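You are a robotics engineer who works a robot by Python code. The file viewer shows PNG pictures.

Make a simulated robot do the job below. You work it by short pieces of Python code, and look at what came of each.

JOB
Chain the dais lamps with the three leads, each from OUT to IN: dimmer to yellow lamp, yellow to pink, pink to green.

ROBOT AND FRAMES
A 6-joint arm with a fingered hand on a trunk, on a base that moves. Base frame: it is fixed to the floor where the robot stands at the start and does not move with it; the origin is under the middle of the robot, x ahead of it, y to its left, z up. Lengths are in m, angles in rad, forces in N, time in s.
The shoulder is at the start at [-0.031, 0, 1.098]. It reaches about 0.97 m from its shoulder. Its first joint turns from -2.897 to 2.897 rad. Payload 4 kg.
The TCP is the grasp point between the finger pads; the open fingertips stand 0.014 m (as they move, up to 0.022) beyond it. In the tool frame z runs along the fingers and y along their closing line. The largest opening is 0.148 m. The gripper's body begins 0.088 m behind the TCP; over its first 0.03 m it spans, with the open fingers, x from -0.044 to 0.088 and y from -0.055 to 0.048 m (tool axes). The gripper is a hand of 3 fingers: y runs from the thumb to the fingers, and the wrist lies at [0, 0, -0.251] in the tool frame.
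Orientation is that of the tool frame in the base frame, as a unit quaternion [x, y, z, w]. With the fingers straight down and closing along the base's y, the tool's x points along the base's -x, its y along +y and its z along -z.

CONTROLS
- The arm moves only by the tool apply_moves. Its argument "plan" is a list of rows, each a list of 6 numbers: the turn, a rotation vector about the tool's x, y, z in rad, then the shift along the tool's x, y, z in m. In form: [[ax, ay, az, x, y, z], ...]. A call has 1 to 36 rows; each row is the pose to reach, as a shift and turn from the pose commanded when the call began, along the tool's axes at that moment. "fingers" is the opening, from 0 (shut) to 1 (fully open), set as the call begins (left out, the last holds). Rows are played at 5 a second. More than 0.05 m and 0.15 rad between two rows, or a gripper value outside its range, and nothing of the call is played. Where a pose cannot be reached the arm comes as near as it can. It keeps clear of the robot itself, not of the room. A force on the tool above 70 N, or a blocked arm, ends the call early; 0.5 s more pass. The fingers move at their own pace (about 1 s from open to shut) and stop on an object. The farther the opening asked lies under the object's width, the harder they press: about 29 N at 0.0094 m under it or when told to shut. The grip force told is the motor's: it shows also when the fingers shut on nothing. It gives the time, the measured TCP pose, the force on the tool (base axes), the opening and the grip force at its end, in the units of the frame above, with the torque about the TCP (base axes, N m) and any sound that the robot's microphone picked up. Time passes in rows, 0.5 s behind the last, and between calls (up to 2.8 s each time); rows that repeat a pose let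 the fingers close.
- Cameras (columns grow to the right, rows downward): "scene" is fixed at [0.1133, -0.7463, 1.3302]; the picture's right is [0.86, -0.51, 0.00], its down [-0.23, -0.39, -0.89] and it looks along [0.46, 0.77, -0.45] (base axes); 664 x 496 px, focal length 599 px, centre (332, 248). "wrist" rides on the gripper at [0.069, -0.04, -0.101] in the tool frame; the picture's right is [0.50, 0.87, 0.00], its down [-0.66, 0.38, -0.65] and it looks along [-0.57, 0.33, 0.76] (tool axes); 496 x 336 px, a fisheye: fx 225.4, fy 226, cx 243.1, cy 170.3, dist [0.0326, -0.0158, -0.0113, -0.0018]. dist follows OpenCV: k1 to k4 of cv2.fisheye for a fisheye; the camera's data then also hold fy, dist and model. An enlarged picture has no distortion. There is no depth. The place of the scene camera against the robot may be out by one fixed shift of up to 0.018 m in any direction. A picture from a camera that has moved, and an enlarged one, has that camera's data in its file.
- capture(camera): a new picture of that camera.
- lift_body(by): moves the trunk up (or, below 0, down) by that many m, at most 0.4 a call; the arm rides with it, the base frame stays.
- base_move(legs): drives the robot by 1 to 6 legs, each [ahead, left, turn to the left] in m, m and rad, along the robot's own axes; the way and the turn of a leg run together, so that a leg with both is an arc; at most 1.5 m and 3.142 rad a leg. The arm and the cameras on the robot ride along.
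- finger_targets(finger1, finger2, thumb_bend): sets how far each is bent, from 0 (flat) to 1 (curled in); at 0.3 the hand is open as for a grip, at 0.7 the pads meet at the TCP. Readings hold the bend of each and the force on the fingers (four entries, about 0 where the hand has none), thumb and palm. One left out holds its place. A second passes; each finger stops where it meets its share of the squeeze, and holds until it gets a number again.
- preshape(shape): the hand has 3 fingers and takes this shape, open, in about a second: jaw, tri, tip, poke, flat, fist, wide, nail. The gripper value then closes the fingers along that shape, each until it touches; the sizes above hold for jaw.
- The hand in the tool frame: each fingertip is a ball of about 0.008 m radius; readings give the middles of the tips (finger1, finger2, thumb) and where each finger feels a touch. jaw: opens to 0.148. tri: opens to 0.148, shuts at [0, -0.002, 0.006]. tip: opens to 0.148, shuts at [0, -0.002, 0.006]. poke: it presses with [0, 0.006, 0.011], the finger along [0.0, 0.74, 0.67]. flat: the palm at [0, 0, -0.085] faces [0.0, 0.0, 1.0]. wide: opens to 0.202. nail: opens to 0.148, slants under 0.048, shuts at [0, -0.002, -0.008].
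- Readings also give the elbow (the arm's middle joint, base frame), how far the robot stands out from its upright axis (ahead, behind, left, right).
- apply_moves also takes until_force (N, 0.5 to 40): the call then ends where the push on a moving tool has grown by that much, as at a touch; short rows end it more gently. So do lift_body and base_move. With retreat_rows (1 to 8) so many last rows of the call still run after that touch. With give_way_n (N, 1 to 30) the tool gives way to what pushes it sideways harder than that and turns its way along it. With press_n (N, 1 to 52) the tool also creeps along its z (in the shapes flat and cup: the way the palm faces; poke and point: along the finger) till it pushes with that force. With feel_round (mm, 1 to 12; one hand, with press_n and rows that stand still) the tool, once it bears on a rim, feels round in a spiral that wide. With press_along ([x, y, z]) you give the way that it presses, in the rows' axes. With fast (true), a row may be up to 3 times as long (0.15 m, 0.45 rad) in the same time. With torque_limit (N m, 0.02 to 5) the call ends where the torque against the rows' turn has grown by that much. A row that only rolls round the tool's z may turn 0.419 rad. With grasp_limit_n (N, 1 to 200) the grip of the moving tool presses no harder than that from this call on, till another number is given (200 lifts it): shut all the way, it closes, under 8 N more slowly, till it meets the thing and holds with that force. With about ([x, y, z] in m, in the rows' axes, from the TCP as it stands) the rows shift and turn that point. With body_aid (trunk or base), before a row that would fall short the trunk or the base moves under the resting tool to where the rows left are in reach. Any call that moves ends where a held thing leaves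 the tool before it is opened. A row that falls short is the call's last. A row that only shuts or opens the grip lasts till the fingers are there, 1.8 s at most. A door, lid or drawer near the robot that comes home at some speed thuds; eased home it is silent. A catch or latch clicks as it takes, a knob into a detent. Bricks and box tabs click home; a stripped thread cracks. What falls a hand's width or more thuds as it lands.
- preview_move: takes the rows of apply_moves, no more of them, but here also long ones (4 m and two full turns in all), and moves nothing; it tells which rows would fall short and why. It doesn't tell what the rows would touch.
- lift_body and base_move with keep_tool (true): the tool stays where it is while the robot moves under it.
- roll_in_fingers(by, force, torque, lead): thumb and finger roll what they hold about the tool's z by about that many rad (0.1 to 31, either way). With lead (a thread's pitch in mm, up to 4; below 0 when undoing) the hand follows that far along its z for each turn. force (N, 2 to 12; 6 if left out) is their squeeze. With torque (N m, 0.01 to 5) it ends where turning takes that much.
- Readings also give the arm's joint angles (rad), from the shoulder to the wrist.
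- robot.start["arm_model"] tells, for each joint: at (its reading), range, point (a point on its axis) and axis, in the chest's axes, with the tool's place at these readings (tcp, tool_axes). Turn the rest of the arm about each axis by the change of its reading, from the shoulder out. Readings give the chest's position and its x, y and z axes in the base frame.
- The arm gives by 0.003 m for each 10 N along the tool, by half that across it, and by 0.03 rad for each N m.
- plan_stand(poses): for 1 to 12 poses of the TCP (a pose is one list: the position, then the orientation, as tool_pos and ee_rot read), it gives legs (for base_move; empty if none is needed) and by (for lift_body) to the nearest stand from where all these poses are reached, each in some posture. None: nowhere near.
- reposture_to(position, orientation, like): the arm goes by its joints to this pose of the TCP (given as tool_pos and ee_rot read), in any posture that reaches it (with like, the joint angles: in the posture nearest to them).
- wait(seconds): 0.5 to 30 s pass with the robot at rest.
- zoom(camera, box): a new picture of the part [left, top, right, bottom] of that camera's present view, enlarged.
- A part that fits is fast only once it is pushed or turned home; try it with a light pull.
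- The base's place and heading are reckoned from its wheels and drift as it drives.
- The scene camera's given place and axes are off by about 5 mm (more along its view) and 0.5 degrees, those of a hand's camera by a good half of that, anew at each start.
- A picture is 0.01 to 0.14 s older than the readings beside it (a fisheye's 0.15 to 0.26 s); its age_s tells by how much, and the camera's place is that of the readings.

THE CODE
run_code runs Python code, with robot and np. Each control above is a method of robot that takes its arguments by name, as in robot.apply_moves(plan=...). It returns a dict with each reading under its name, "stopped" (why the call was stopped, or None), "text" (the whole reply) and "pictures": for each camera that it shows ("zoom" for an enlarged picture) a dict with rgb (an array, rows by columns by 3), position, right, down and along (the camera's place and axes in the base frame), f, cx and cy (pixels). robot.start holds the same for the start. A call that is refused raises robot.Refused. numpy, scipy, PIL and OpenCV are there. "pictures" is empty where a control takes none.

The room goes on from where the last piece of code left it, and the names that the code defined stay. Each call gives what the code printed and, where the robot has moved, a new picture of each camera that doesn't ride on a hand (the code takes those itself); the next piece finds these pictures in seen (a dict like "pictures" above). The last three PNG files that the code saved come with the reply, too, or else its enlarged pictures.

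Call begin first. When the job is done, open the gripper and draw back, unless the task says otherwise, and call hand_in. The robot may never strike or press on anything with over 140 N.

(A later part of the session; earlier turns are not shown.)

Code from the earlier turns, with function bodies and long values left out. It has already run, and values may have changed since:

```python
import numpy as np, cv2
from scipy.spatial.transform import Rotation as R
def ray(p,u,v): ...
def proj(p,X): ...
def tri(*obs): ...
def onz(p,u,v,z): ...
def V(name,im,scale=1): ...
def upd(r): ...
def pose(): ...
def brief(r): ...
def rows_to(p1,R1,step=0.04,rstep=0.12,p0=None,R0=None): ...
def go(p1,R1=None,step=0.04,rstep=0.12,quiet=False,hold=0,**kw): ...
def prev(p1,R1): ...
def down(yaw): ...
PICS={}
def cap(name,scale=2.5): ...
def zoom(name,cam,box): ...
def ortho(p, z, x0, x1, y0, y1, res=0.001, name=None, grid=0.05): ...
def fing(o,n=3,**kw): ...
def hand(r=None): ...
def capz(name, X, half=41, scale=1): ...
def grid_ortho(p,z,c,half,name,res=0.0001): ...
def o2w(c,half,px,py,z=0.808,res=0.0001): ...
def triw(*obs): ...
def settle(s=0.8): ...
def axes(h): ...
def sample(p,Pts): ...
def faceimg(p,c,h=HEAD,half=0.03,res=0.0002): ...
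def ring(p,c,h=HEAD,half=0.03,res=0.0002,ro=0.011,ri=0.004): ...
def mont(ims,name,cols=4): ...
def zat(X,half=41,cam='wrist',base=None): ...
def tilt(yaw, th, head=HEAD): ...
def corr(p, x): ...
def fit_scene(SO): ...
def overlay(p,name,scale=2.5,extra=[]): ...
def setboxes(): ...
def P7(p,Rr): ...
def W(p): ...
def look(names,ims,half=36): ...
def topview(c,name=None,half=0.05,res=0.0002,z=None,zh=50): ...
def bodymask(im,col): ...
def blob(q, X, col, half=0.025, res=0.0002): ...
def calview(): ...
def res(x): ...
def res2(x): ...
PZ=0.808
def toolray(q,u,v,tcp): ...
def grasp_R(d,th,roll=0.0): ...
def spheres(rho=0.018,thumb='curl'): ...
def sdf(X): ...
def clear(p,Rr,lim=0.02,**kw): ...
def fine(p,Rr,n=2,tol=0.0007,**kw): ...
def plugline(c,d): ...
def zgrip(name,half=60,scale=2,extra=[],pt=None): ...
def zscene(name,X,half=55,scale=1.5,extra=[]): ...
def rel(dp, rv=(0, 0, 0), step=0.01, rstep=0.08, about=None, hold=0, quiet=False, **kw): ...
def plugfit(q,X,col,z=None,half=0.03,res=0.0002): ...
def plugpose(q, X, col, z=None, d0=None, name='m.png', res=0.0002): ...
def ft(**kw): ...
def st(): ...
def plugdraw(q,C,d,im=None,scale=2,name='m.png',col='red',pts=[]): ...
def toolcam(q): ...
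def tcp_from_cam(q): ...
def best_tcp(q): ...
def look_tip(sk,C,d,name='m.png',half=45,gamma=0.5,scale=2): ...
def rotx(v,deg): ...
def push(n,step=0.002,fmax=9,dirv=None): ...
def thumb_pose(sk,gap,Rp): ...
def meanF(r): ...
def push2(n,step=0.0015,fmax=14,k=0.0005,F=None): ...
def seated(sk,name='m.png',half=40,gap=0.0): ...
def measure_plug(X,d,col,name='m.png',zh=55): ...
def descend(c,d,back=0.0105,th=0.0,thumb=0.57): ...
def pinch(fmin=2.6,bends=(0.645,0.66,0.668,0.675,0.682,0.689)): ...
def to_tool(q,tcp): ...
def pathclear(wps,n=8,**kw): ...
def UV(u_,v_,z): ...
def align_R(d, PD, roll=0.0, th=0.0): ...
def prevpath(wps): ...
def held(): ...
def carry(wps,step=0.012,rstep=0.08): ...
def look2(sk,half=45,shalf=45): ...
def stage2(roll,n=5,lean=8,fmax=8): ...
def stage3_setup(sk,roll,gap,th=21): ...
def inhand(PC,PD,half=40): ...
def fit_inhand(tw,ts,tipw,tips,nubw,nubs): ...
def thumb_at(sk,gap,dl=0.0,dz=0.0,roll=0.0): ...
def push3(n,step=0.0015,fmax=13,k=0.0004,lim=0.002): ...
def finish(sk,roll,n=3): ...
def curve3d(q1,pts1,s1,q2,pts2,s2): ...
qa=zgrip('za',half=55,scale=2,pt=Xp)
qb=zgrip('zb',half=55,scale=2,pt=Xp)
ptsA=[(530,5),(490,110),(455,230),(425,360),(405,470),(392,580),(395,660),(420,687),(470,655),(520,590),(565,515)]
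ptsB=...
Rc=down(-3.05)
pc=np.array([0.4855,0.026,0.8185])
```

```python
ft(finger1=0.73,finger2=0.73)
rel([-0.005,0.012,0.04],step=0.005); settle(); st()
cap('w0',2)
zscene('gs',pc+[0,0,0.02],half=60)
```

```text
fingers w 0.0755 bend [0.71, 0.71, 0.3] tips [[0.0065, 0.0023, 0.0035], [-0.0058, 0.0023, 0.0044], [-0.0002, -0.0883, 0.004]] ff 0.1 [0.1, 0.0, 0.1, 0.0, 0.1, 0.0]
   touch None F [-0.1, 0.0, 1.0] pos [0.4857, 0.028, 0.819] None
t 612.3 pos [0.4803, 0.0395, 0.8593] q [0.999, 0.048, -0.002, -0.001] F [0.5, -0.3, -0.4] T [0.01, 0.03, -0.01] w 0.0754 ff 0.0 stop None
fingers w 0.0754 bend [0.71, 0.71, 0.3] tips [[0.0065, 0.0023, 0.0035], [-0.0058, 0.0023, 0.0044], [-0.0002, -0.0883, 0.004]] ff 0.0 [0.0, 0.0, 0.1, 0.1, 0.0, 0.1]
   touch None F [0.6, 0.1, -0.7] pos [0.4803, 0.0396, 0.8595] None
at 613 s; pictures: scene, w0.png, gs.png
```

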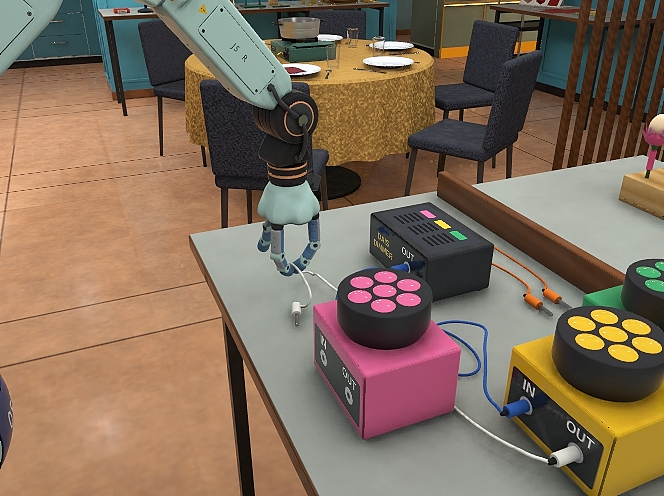

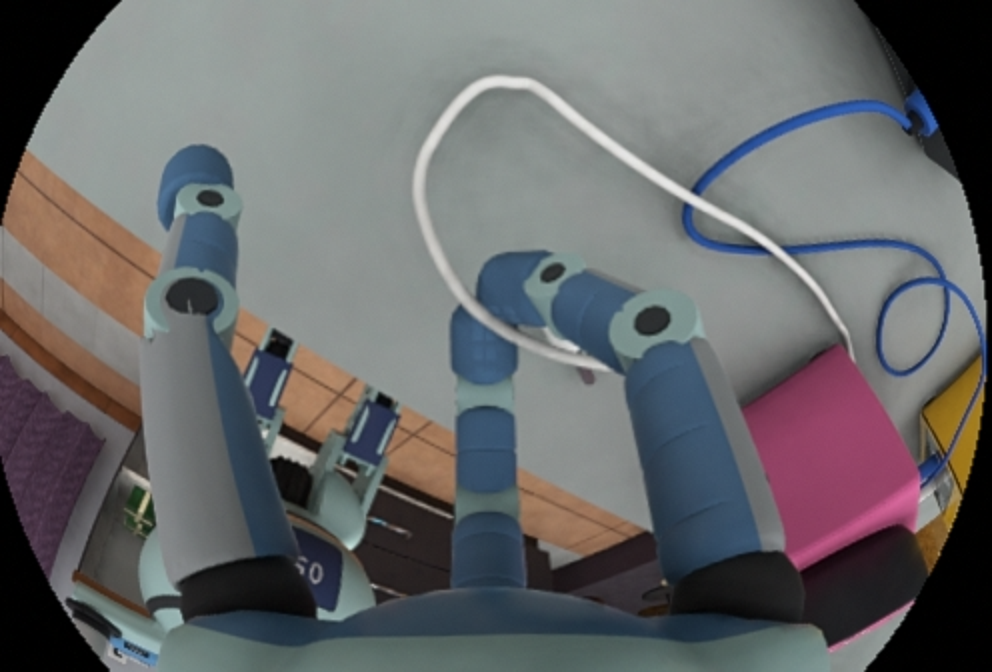

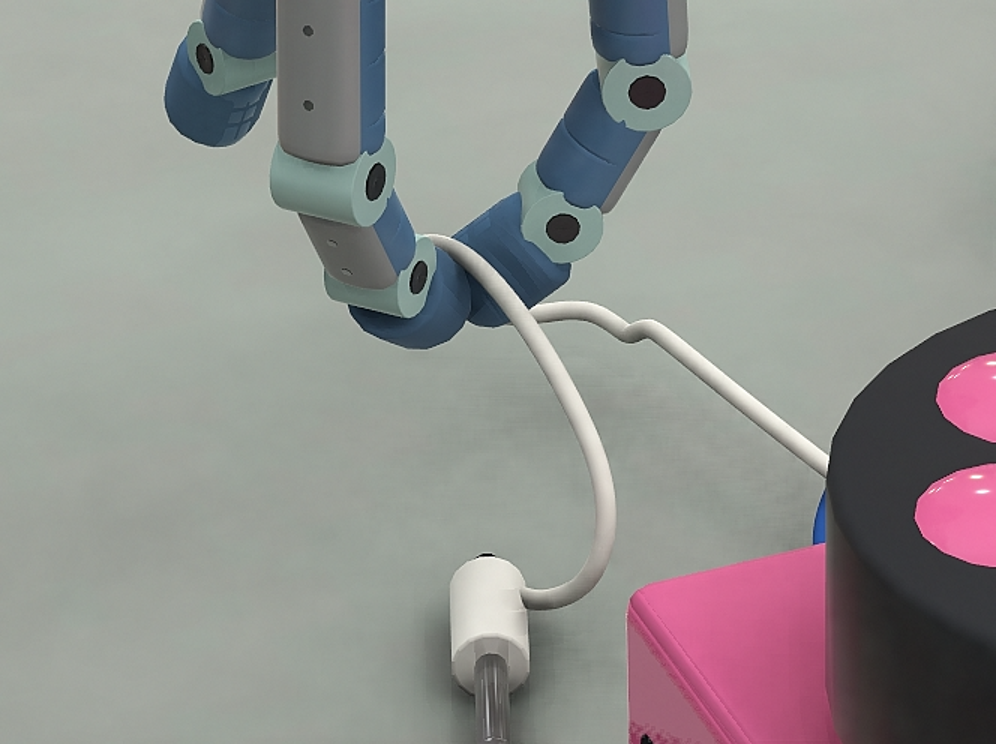

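```python
s=PICS['gs']
for px in [(487,560),(490,610),(491,665),(492,740),(540,598),(590,580)]:
    X=onz(s,px[0]/1.5,px[1]/1.5,0.808); print(px,X)
s2=zscene('gs2',np.array([0.47,0.0,0.82]),half=45)
q2=zgrip('g2',half=70,pt=np.array([0.475,0.0,0.81]))
```

```text
(487, 560) [0.4732 0.009  0.808 ]
(490, 610) [ 0.4654 -0.0072  0.808 ]
(491, 665) [ 0.4567 -0.0243  0.808 ]
(492, 740) [ 0.4453 -0.0465  0.808 ]
(540, 598) [ 0.4757 -0.0084  0.808 ]
(590, 580) [ 0.4871 -0.0078  0.808 ]
at 613 s; pictures: gs2.png, g2.png
```

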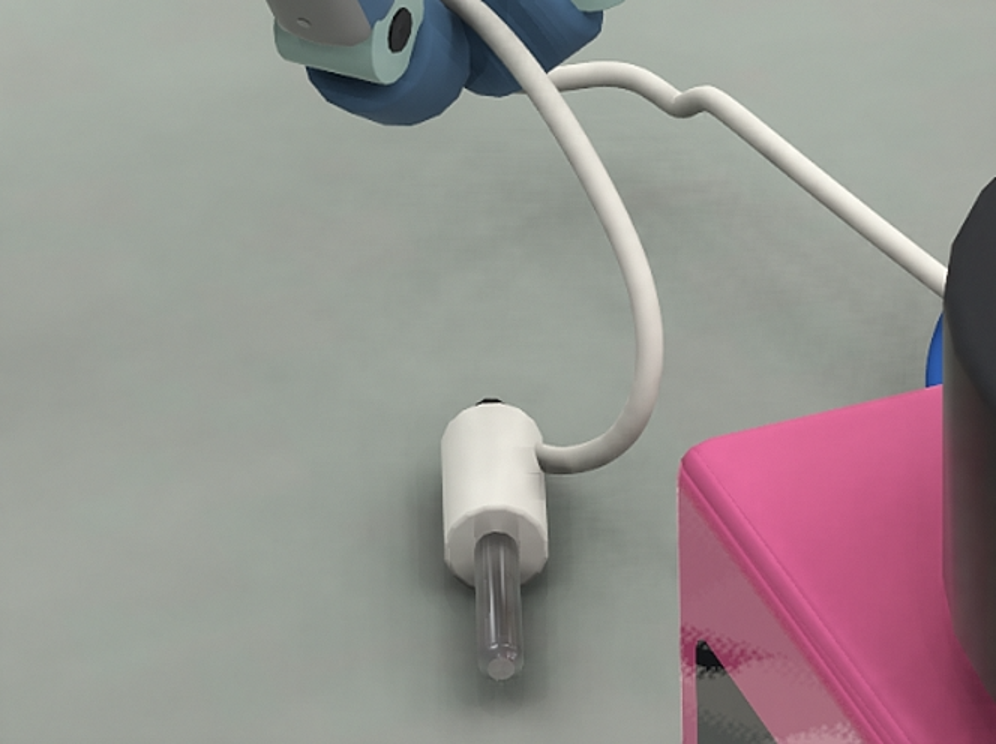

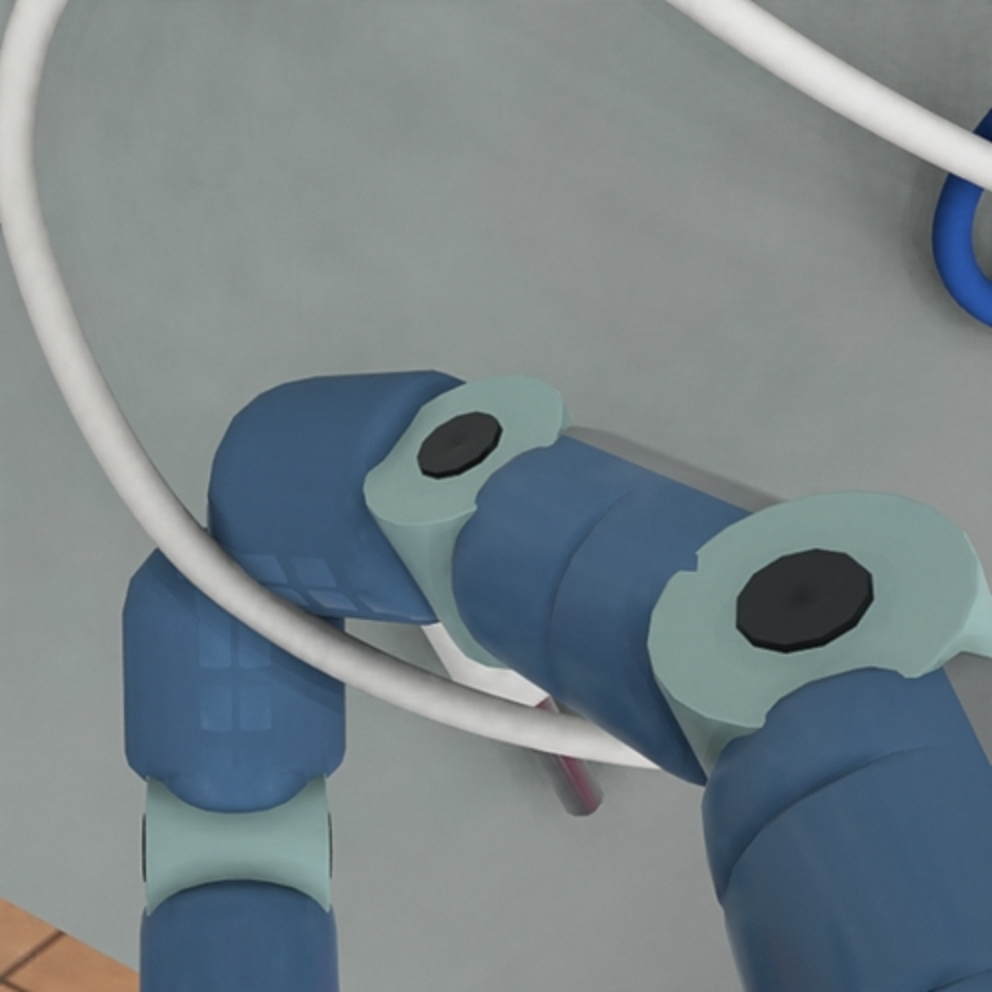

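```python
rel([0.035,0.015,0.0],step=0.005); settle(); 
s2=zscene('gs2',np.array([0.48,0.01,0.82]),half=50)
q2=zgrip('g2',half=80,pt=np.array([0.485,0.0,0.81]))
```

```text
t 615.0 pos [0.515, 0.0535, 0.8593] q [0.999, 0.048, -0.002, -0.001] F [-0.4, 0.5, 1.1] T [-0.03, 0.03, -0.03] w 0.0754 ff 0.0 stop None
at 616 s; pictures: scene, gs2.png, g2.png
```

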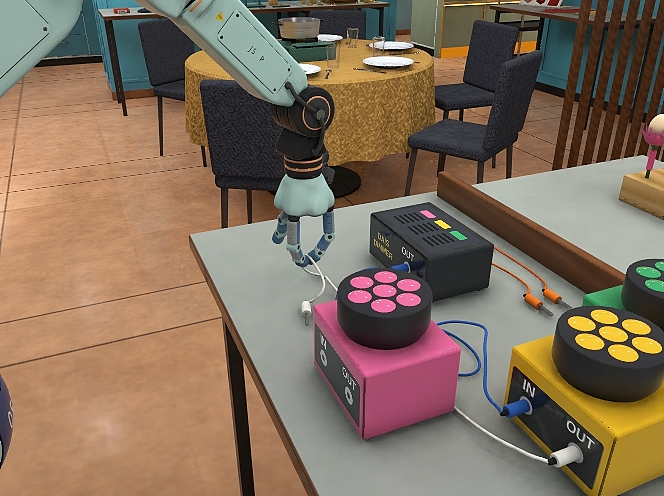

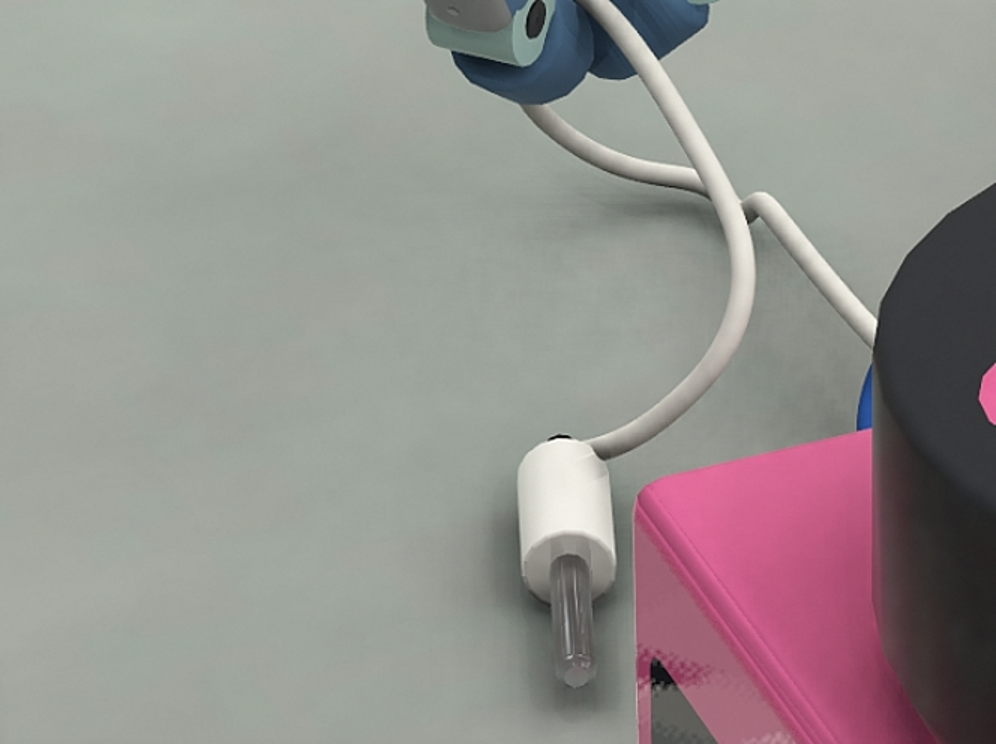

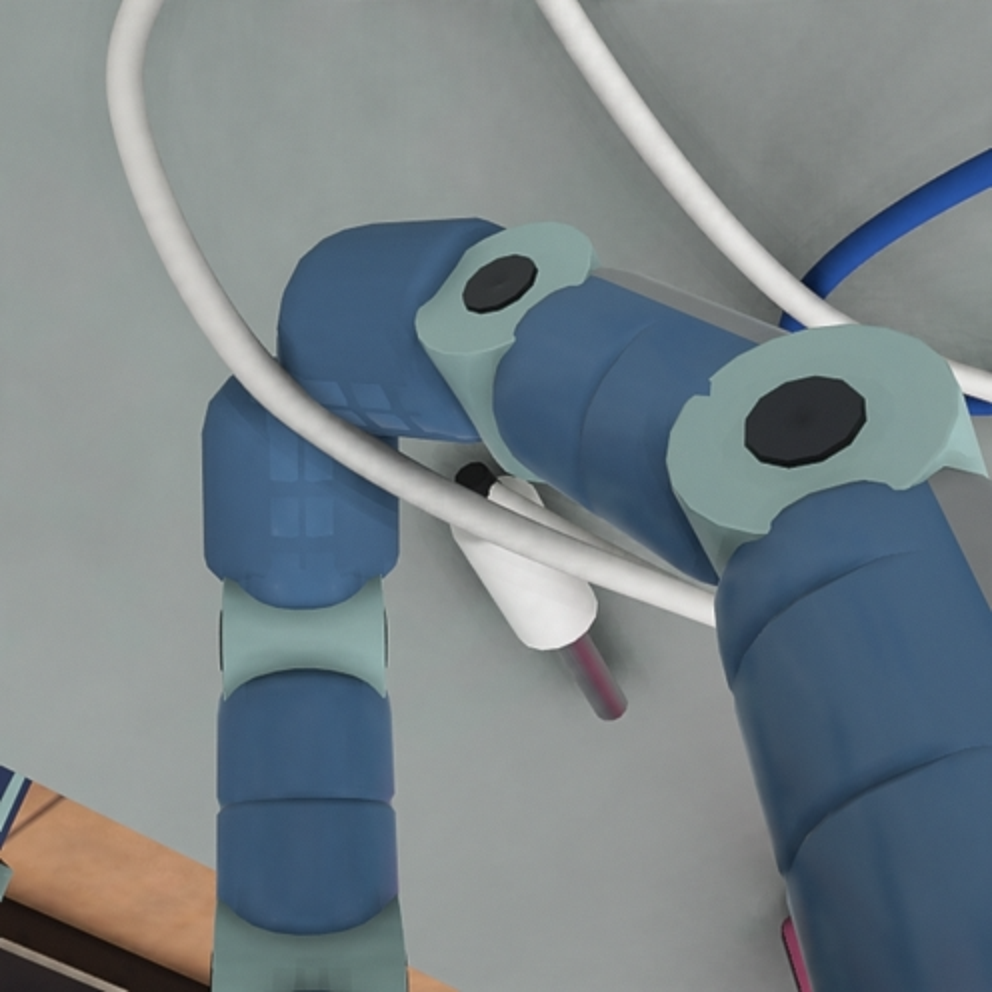

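```python
rel([0.012,0.04,0.0],step=0.005); settle(); 
s2=zscene('gs2',np.array([0.49,0.02,0.82]),half=50)
q2=zgrip('g2',half=80,pt=np.array([0.495,0.02,0.81]))
```

```text
t 618.4 pos [0.5258, 0.0948, 0.8593] q [0.999, 0.048, -0.002, -0.001] F [-0.7, 0.0, -0.5] T [0.02, -0.02, -0.01] w 0.0754 ff 0.1 stop None
at 619 s; pictures: scene, gs2.png, g2.png
```

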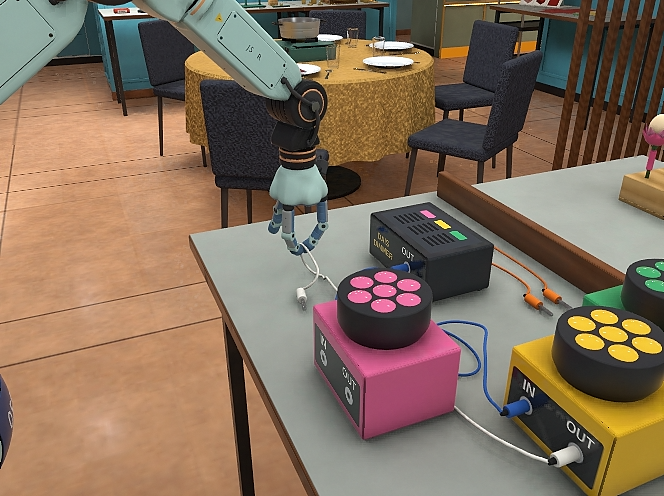

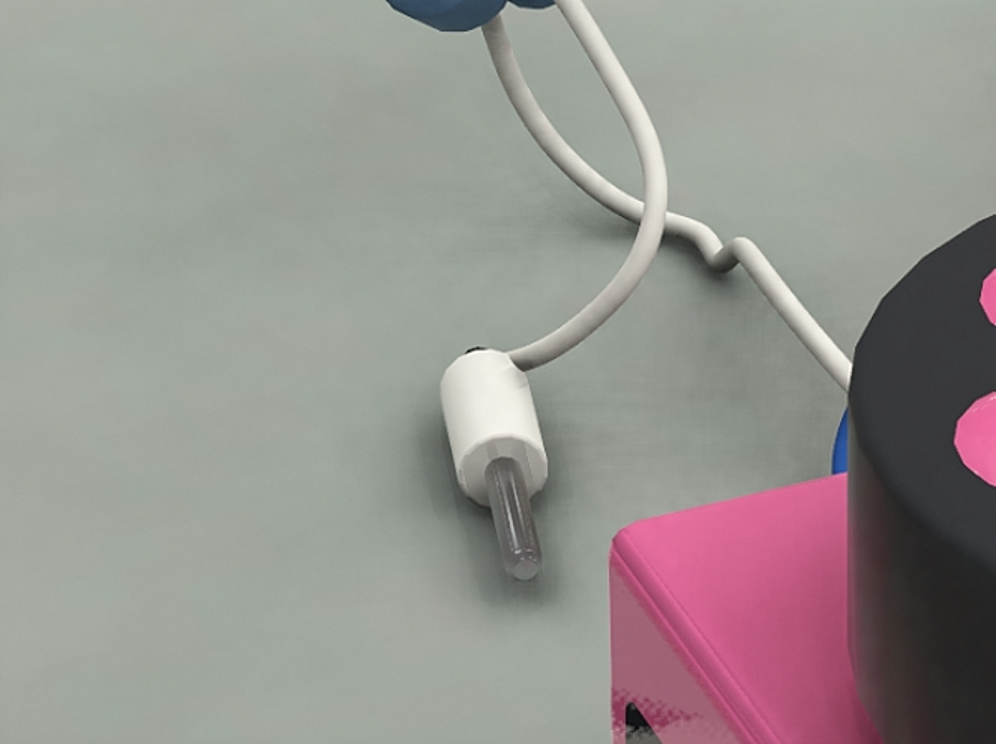

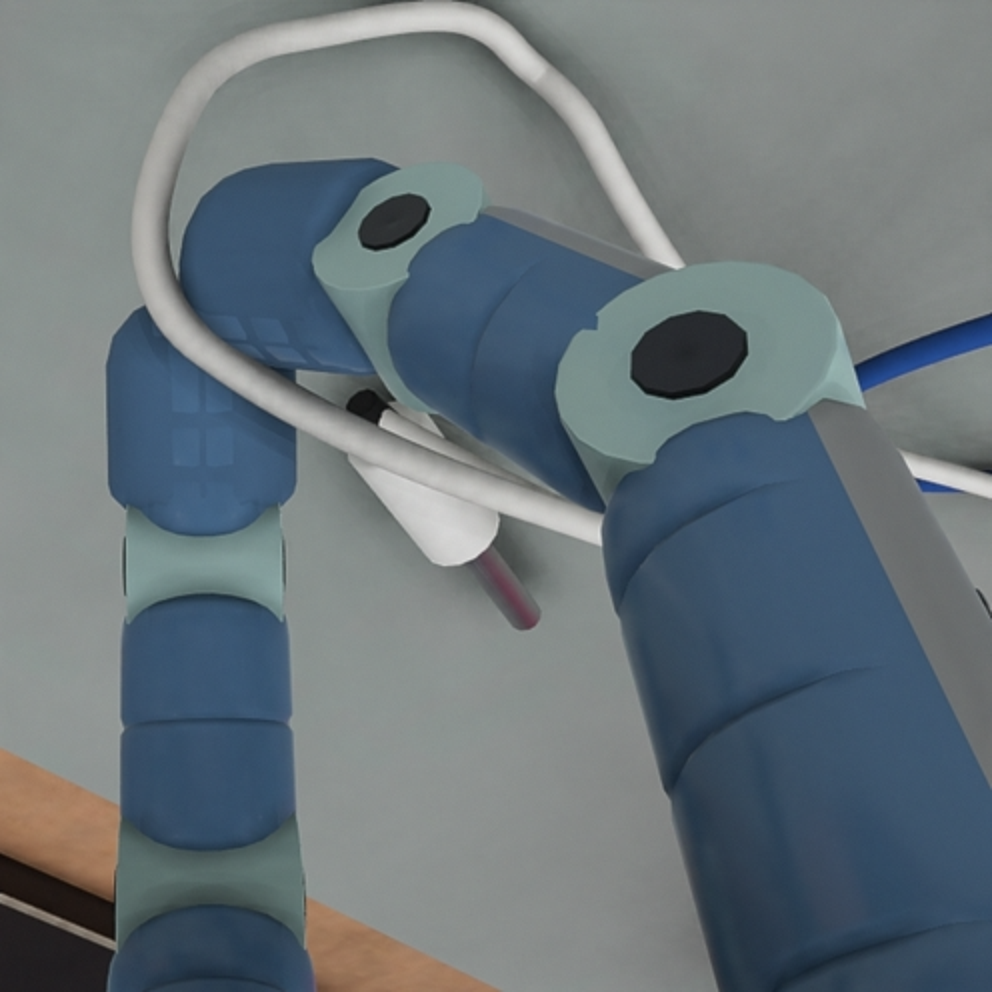

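```python
p,Rr=pose(); print(clear(p+[0.025,0,-0.038],Rr,thumb=0.088))
rel([0.025,0.0,-0.038],step=0.004,until_force=3); settle(); st()
s2=zscene('gs1',np.array([0.51,0.03,0.82]),half=50)
ft(finger1=0.62,finger2=0.62); ft(finger1=0.6,finger2=0.6)
rel([0,0,0.07],step=0.005); settle()
s2=zscene('gs2',np.array([0.51,0.03,0.82]),half=50)
cap('w0',2)
```

```text
{'f1-table': 0.0054, 'f2-table': 0.0055, 'th-table': 0.0057}
t 621.9 pos [0.5519, 0.0935, 0.8203] q [0.999, 0.048, -0.002, -0.001] F [-0.4, -0.1, -0.2] T [0.0, 0.04, -0.01] w 0.0752 ff 0.0 stop None
fingers w 0.0752 bend [0.72, 0.72, 0.3] tips [[0.0055, 0.0019, 0.0029], [-0.0055, 0.0012, 0.0033], [-0.0002, -0.0883, 0.004]] ff 0.0 [0.0, 0.1, 0.1, 0.0, 0.0, 0.0]
   touch None F [0.3, -1.2, -0.1] pos [0.5529, 0.0957, 0.8205] None
fingers w 0.0822 bend [0.67, 0.67, 0.3] tips [[0.0128, 0.0079, 0.0041], [-0.0135, 0.0082, 0.0045], [-0.0003, -0.088, 0.004]] ff 0.2 [0.0, 0.0, 0.1, 0.0, 0.0, 0.0]
   touch None F [-0.7, -0.2, -0.2] pos [0.5529, 0.0958, 0.8205] None
fingers w 0.0892 bend [0.6, 0.6, 0.3] tips [[0.0234, 0.0128, 0.006], [-0.023, 0.0139, 0.0063], [-0.0003, -0.088, 0.004]] ff 0.1 [0.0, 0.0, 0.0, 0.0, 0.1, 0.1]
   touch None F [0.4, 0.6, 0.1] pos [0.5529, 0.0958, 0.8205] None
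t 628.6 pos [0.552, 0.0943, 0.892] q [0.999, 0.048, -0.002, -0.001] F [-0.3, 0.9, 0.4] T [-0.03, -0.01, 0.03] w 0.0892 ff 0.0 stop None
at 629 s; pictures: scene, gs1.png, gs2.png, w0.png
```

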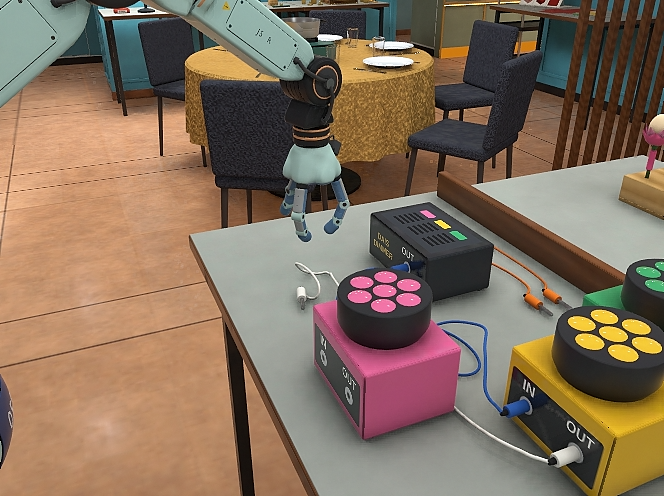

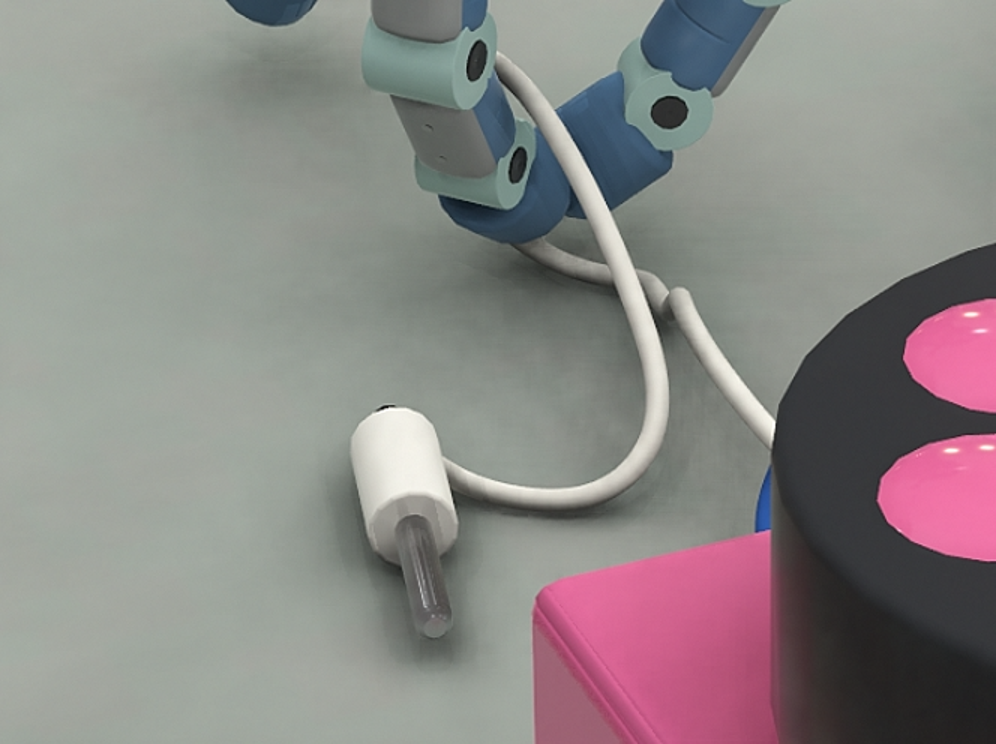

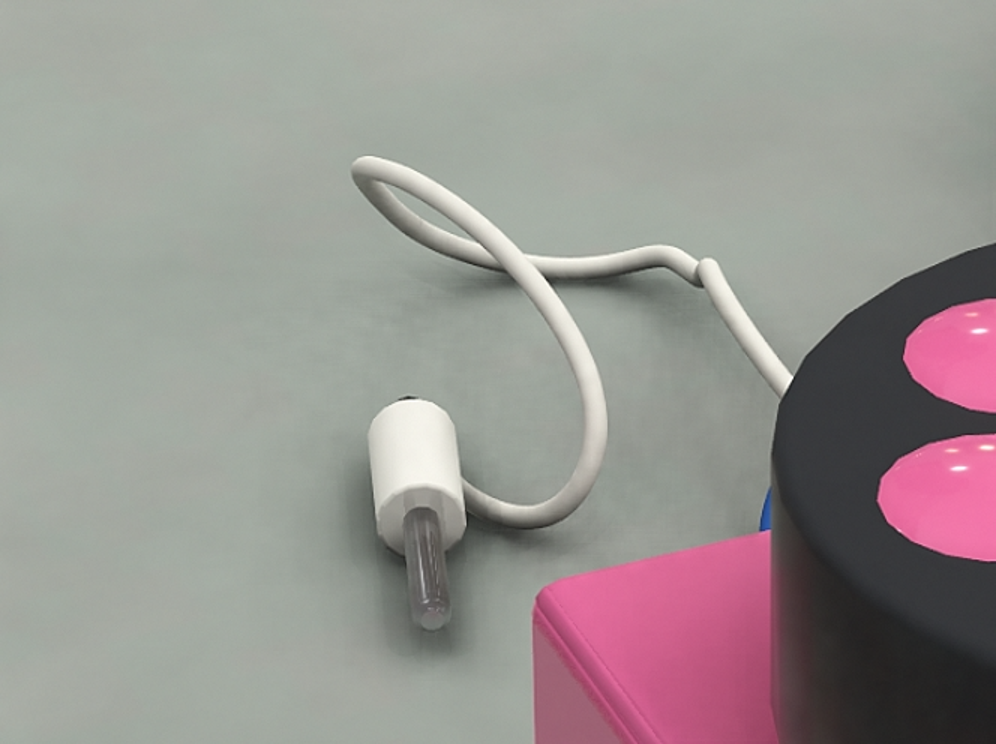

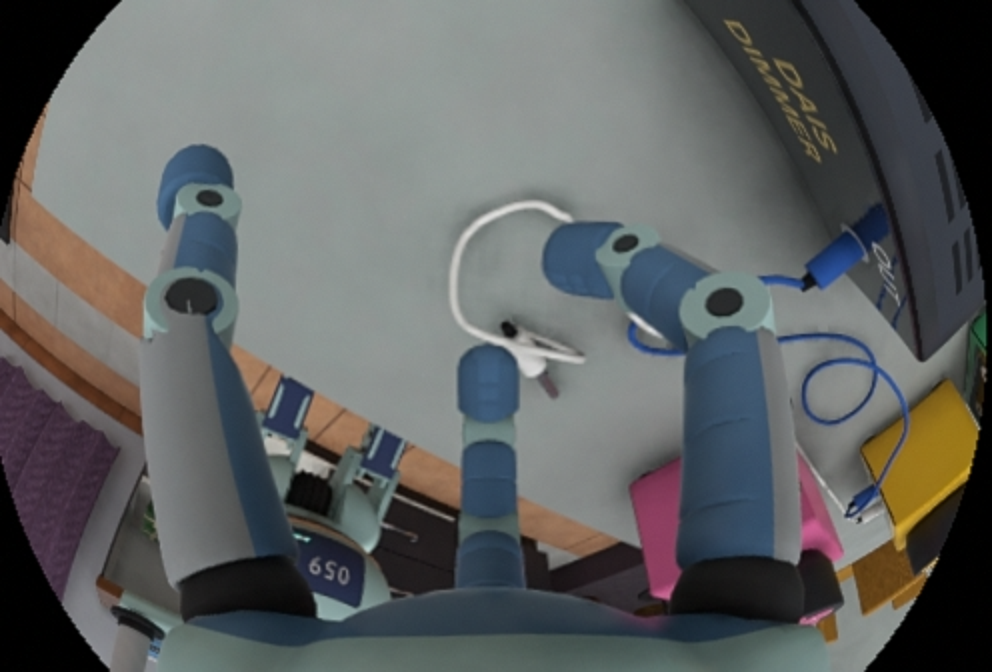

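```python
Xp=np.array([0.492,0.02,0.812])
r=go([0.47,0.005,0.895],down(-3.45),step=0.02); fing(0.7); settle()
qb=zgrip('zb',half=60,scale=2,pt=Xp)
r=go([0.50,0.0,0.895],down(-1.7),step=0.02); settle()
qa=zgrip('za',half=60,scale=2,pt=Xp)
print(qa['position'],qb['position'])
```

```text
t 631.2 pos [0.4698, 0.0052, 0.8953] q [0.988, -0.154, 0.002, -0.001] F [0.7, -0.6, -0.3] T [0.0, 0.0, -0.01] w 0.0889 ff 0.1 stop None
t 636.1 pos [0.5002, -0.0014, 0.8922] q [0.751, 0.66, 0.0, -0.002] F [-0.5, -0.3, -1.1] T [-0.01, -0.01, 0.0] w 0.1019 ff 0.0 stop None
[0.469  0.0701 0.9961] [0.5472 0.0224 0.9979]
at 637 s; pictures: scene, zb.png, za.png
```

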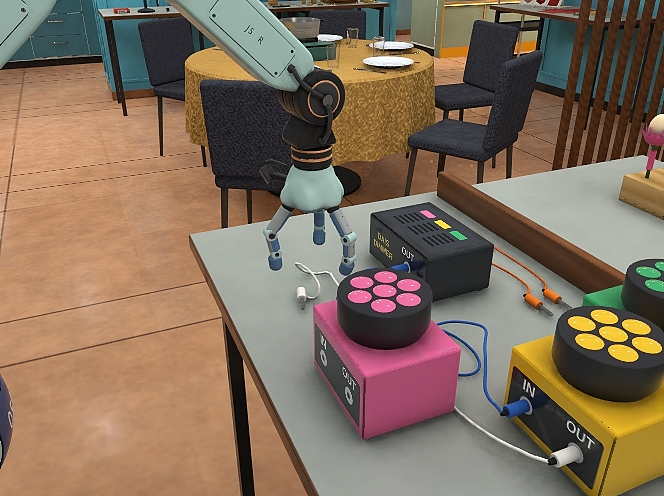

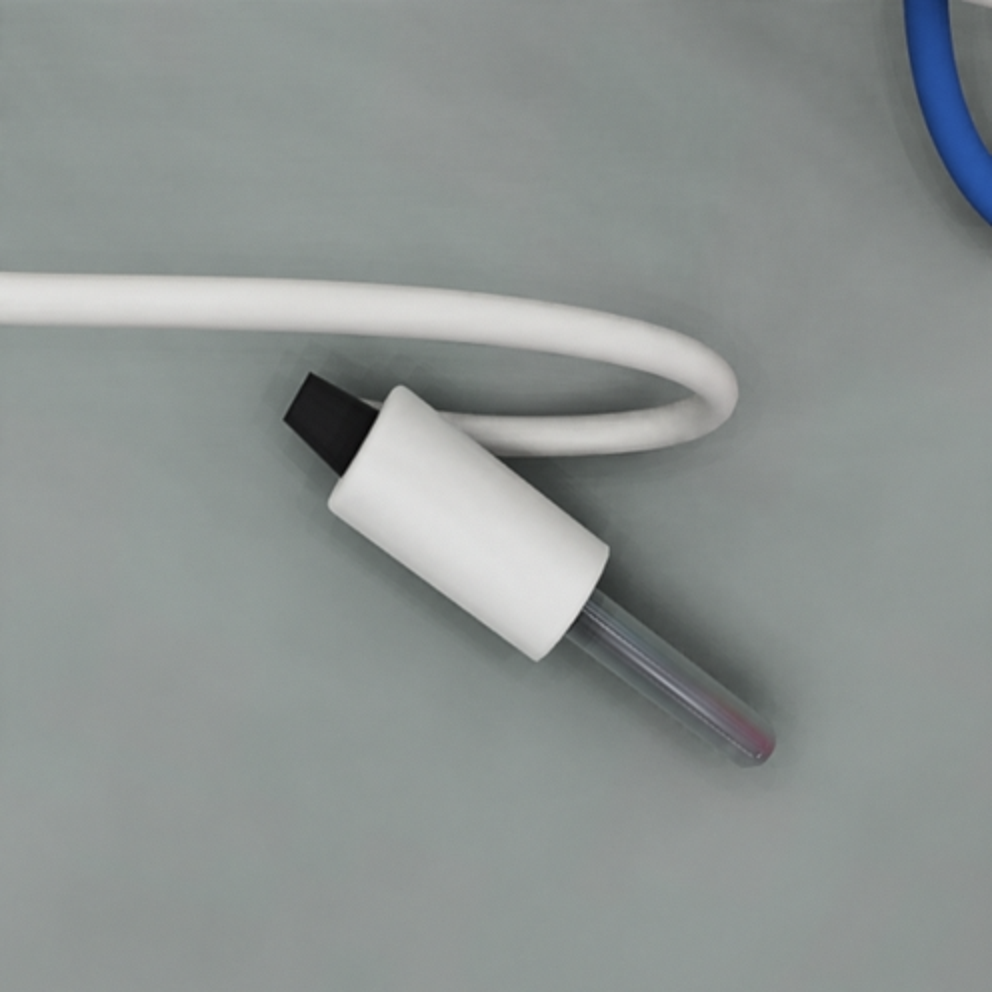

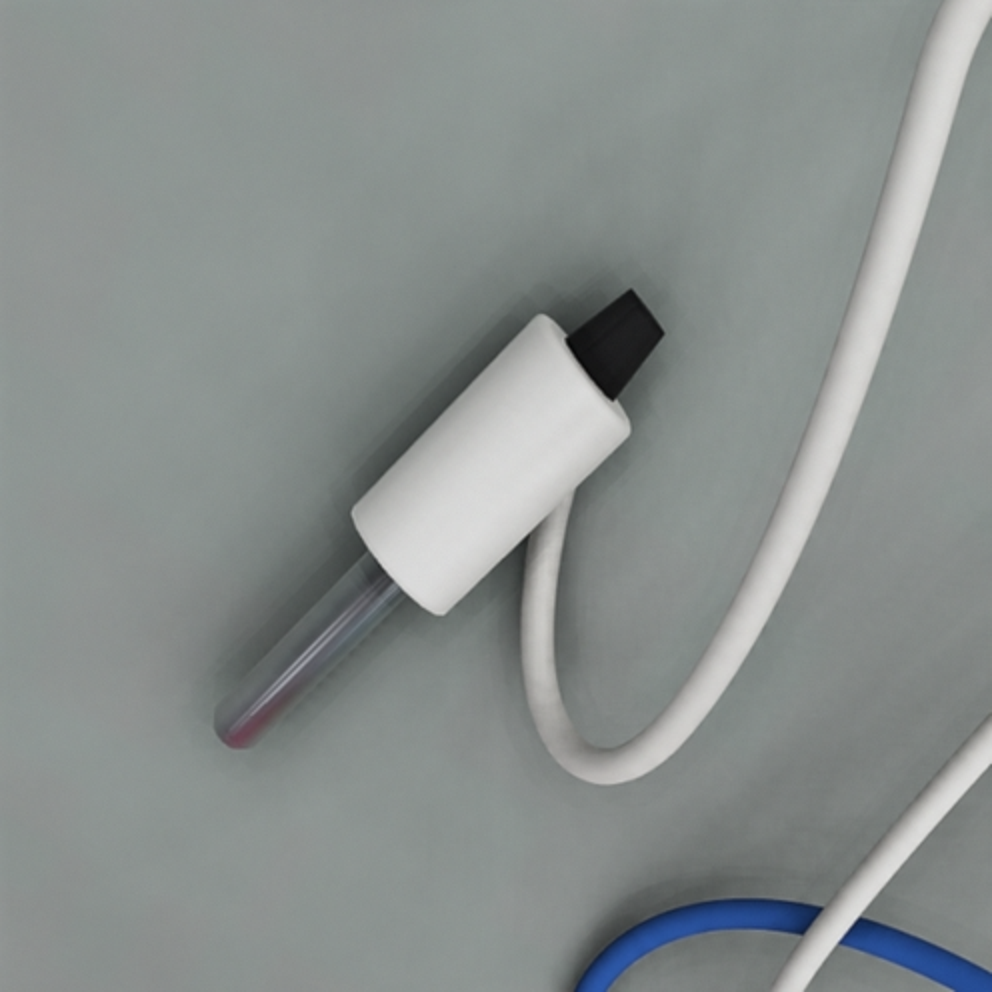

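```python
T,e=tri((qa,228/2,738/2),(qb,767/2,755/2)); N,e2=tri((qa,648/2,310/2),(qb,297/2,396/2)); print(T,e,N,e2)
d=(T-N); d[2]=0; print(np.linalg.norm(d)); d/=np.linalg.norm(d); c=N+d*0.022; c[2]=PZ; print(c,d,np.degrees(np.arctan2(d[1],d[0])))
ptsA=[(880,290),(835,420),(780,560),(720,670),(660,745),(600,765),(555,730),(538,640),(548,540)]
ptsB=[(0,298),(150,299),(300,304),(450,315),(580,337),(670,362),(718,395),(690,420),(600,434),(520,436),(450,425)]
CU=curve3d(qa,ptsA,2,qb,ptsB,2)
lat=np.cross([0,0,1],d)
for X in CU: print(np.round([(X-c)@d,(X-c)@lat,X[2]],4))
```

```text
[ 0.4718 -0.016   0.8046] [0.0001, 0.0001] [0.4994 0.0451 0.8034] [0.0003, 0.0003]
0.06706264766287878
[0.4903 0.0251 0.808 ] [-0.412  -0.9112  0.    ] -114.33181016276923
[0.5119 0.0582 0.8366] u 0.5003 v 0.1230 [0.0, 0.0]
[0.5138 0.0477 0.8358] u 0.5035 v 0.1129 [0.0, 0.0]
[0.5158 0.0347 0.8341] u 0.5071 v 0.1002 [0.0, 0.0]
[0.5164 0.0219 0.8305] u 0.5094 v 0.0876 [0.0, 0.0]
[0.5157 0.0106 0.8255] u 0.5101 v 0.0764 [0.0, 0.0]
[0.5128 0.0025 0.8163] u 0.5082 v 0.0679 [0.0, 0.0]
[0.5087 0.0005 0.8047] u 0.5045 v 0.0654 [0.0003, 0.0003]
[0.5031 0.0078 0.7997] u 0.4980 v 0.0719 [0.0, 0.0]
[0.5048 0.0098 0.7653] u 0.4994 v 0.0742 [0.0, 0.0]
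[-0.0391  0.006   0.8366]
[-0.0303  0.0121  0.8358]
[-0.0192  0.0192  0.8341]
[-0.0079  0.0251  0.8305]
[0.0027 0.029  0.8255]
[0.0113 0.0297 0.8163]
[0.0148 0.0269 0.8047]
[0.0105 0.0187 0.7997]
[0.0079 0.0195 0.7653]
at 637 s; pictures: none, as the robot has not moved
```

```python
T=(onz(qa,228/2,738/2,PZ)+onz(qb,767/2,755/2,PZ))/2; N=(onz(qa,648/2,310/2,PZ)+onz(qb,297/2,396/2,PZ))/2
d=T-N; print(T,N,np.linalg.norm(d)); d/=np.linalg.norm(d); c=N+d*0.022
Rg=grasp_R(d,0); pg=c+d*0.026; pg[2]=0.8175
go(pg+[0,0,0.06],Rg,step=0.02,quiet=True)
ft(finger1=0.62,finger2=0.62,thumb_bend=0.8); ft(finger1=0.635,finger2=0.635,thumb_bend=1.0); ft(thumb_bend=1.0); ft(thumb_bend=1.0)
go(pg+[0,0,0.018],Rg,step=0.01,hold=1); settle()
zgrip('g2',half=70)
zscene('gs',c,half=50)
```

```text
[ 0.4724 -0.0149  0.808 ] [0.4996 0.0451 0.808 ] 0.06590202877175783
fingers w 0.0525 bend [0.51, 0.51, 0.56] tips [[0.0355, 0.021, 0.0072], [-0.036, 0.0212, 0.0071], [-0.0003, -0.0366, 0.0071]] ff 0.1 [0.0, 0.0, 0.1, 0.0, 0.0, 0.1]
   touch None F [0.5, -0.1, -0.1] pos [0.4794, 0.002, 0.8784] None
fingers w 0.0149 bend [0.6, 0.61, 0.67] tips [[0.023, 0.013, 0.0074], [-0.0223, 0.0115, 0.0072], [-0.0004, 0.0, -0.0082]] ff 0.1 [0.1, 0.1, 0.1, 0.1, 0.0, 0.1]
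   touch None F [0.5, -0.1, 0.3] pos [0.4794, 0.002, 0.8784] None
fingers w 0.0243 bend [0.63, 0.63, 1.0] tips [[0.0175, 0.0109, 0.0059], [-0.0194, 0.011, 0.0061], [-0.0001, 0.0236, -0.0261]] ff 0.1 [0.0, 0.1, 0.0, 0.0, 0.0, 0.1]
   touch None F [-0.3, 0.1, -0.3] pos [0.4794, 0.002, 0.8784] None
fingers w 0.0324 bend [0.63, 0.63, 1.0] tips [[0.0175, 0.0109, 0.0059], [-0.0194, 0.011, 0.0061], [0.0002, 0.0279, -0.0336]] ff 0.0 [0.0, 0.0, 0.0, 0.1, 0.1, 0.0]
   touch None F [0.1, -0.7, 0.1] pos [0.4794, 0.002, 0.8784] None
t 647.4 pos [0.4794, 0.002, 0.8359] q [0.977, -0.213, -0.001, 0.003] F [0.0, -0.1, -0.5] T [-0.01, -0.01, -0.04] w 0.0364 ff 0.0 stop None
at 648 s; pictures: scene, g2.png, gs.png
```

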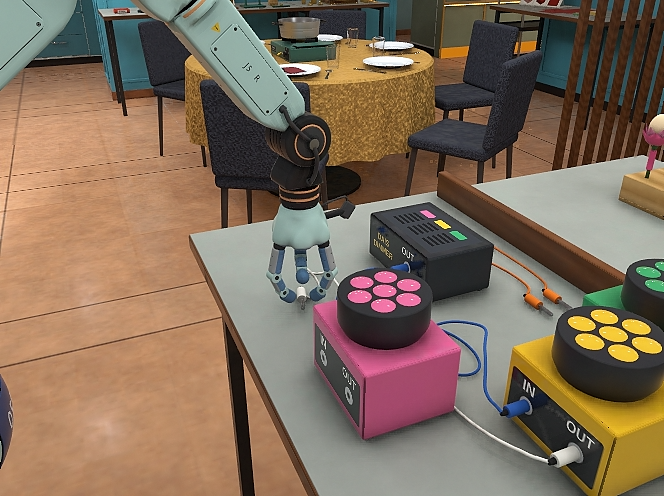

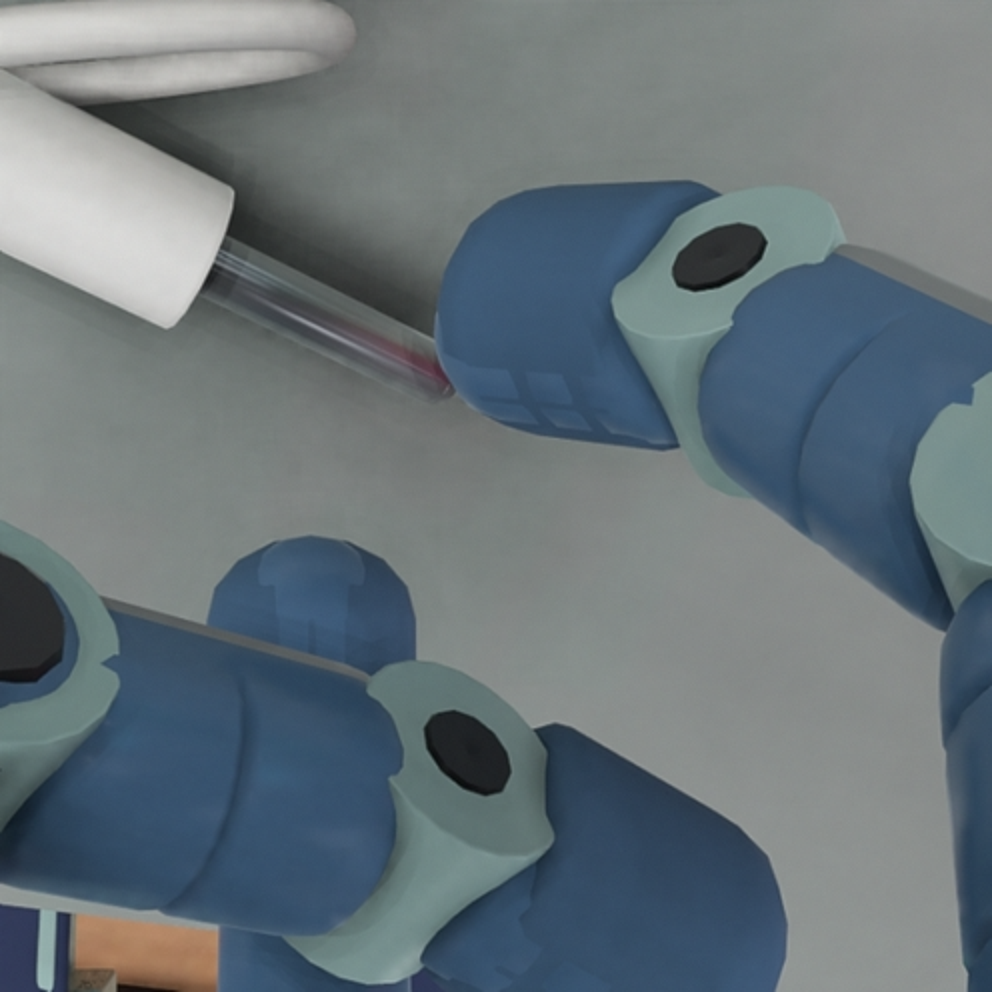

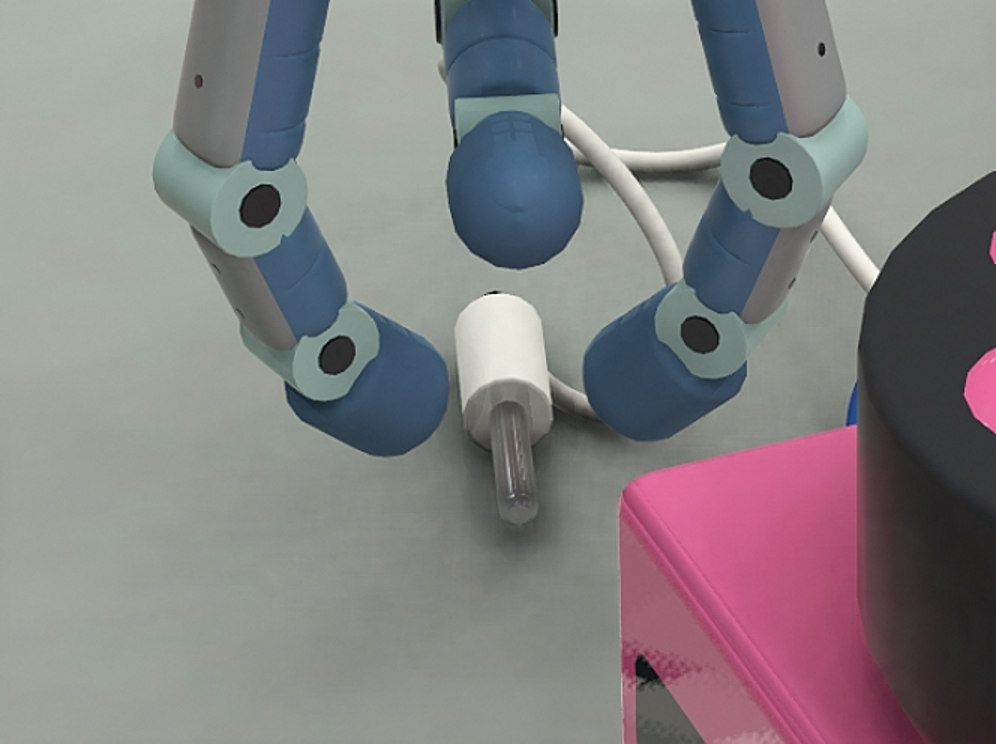

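```python
go(pg-d*0.002+[0,0,-0.001],Rg,step=0.003,until_force=2.0); settle(0.6); st()
ft(finger1=0.66,finger2=0.66); ft(finger1=0.673,finger2=0.673)
p,Rr=pose(); ab=Rr.inv().apply(np.r_[N[:2],p[2]]-p)
prevpath([(p,R.from_euler('z',-0.95)*Rr)])
rel([0,0,0],rv=[0,0,-0.5],rstep=0.05,about=ab); settle(); st()
zgrip('g2',half=80,pt=c)
zscene('gs',c,half=50)
```

```text
t 649.9 pos [0.482, 0.003, 0.818] q [0.977, -0.212, -0.001, -0.002] F [0.1, 0.4, -0.6] T [0.01, -0.01, 0.01] w 0.0369 ff 0.0 stop None
fingers w 0.0362 bend [0.63, 0.63, 1.0] tips [[0.0173, 0.0097, 0.0062], [-0.0194, 0.011, 0.0061], [0.0009, 0.0279, -0.0383]] ff 0.0 [0.0, 0.1, 0.0, 0.1, 0.0, 0.0]
   touch None F [0.0, 0.2, 0.4] pos [0.482, 0.0031, 0.8179] None
fingers w 0.0362 bend [0.66, 0.66, 0.99] tips [[0.014, 0.0075, 0.0057], [-0.0133, 0.0083, 0.0064], [0.0001, 0.0278, -0.039]] ff 0.1 [0.0, 0.0, 0.0, 0.0, 0.0, 0.0]
   touch None F [0.5, 0.5, -0.5] pos [0.482, 0.0031, 0.818] None
fingers w 0.0372 bend [0.67, 0.67, 1.0] tips [[0.0123, 0.0079, 0.0063], [-0.0118, 0.0068, 0.0054], [-0.0003, 0.0283, -0.04]] ff 0.1 [0.0, 0.0, 0.0, 0.1, 0.0, 0.0]
   touch None F [0.3, 0.3, 0.2] pos [0.482, 0.0031, 0.818] None
every row is in reach
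fingertips at the last pose, as now bent (base frame): [[0.477, -0.01, 0.81], [0.472, 0.013, 0.81], [0.454, -0.003, 0.856]]
t 655.3 pos [0.464, 0.0161, 0.8156] q [0.894, -0.447, 0.002, -0.002] F [-0.4, -0.4, -0.3] T [0.01, 0.0, 0.03] w 0.0381 ff 0.0 stop None
fingers w 0.0385 bend [0.67, 0.67, 1.0] tips [[0.0123, 0.0079, 0.0063], [-0.0118, 0.0068, 0.0054], [-0.0003, 0.0285, -0.042]] ff 0.1 [0.1, 0.1, 0.0, 0.0, 0.0, 0.1]
   touch None F [0.2, 0.2, 0.2] pos [0.4639, 0.0161, 0.8156] None
at 656 s; pictures: scene, g2.png, gs.png
```

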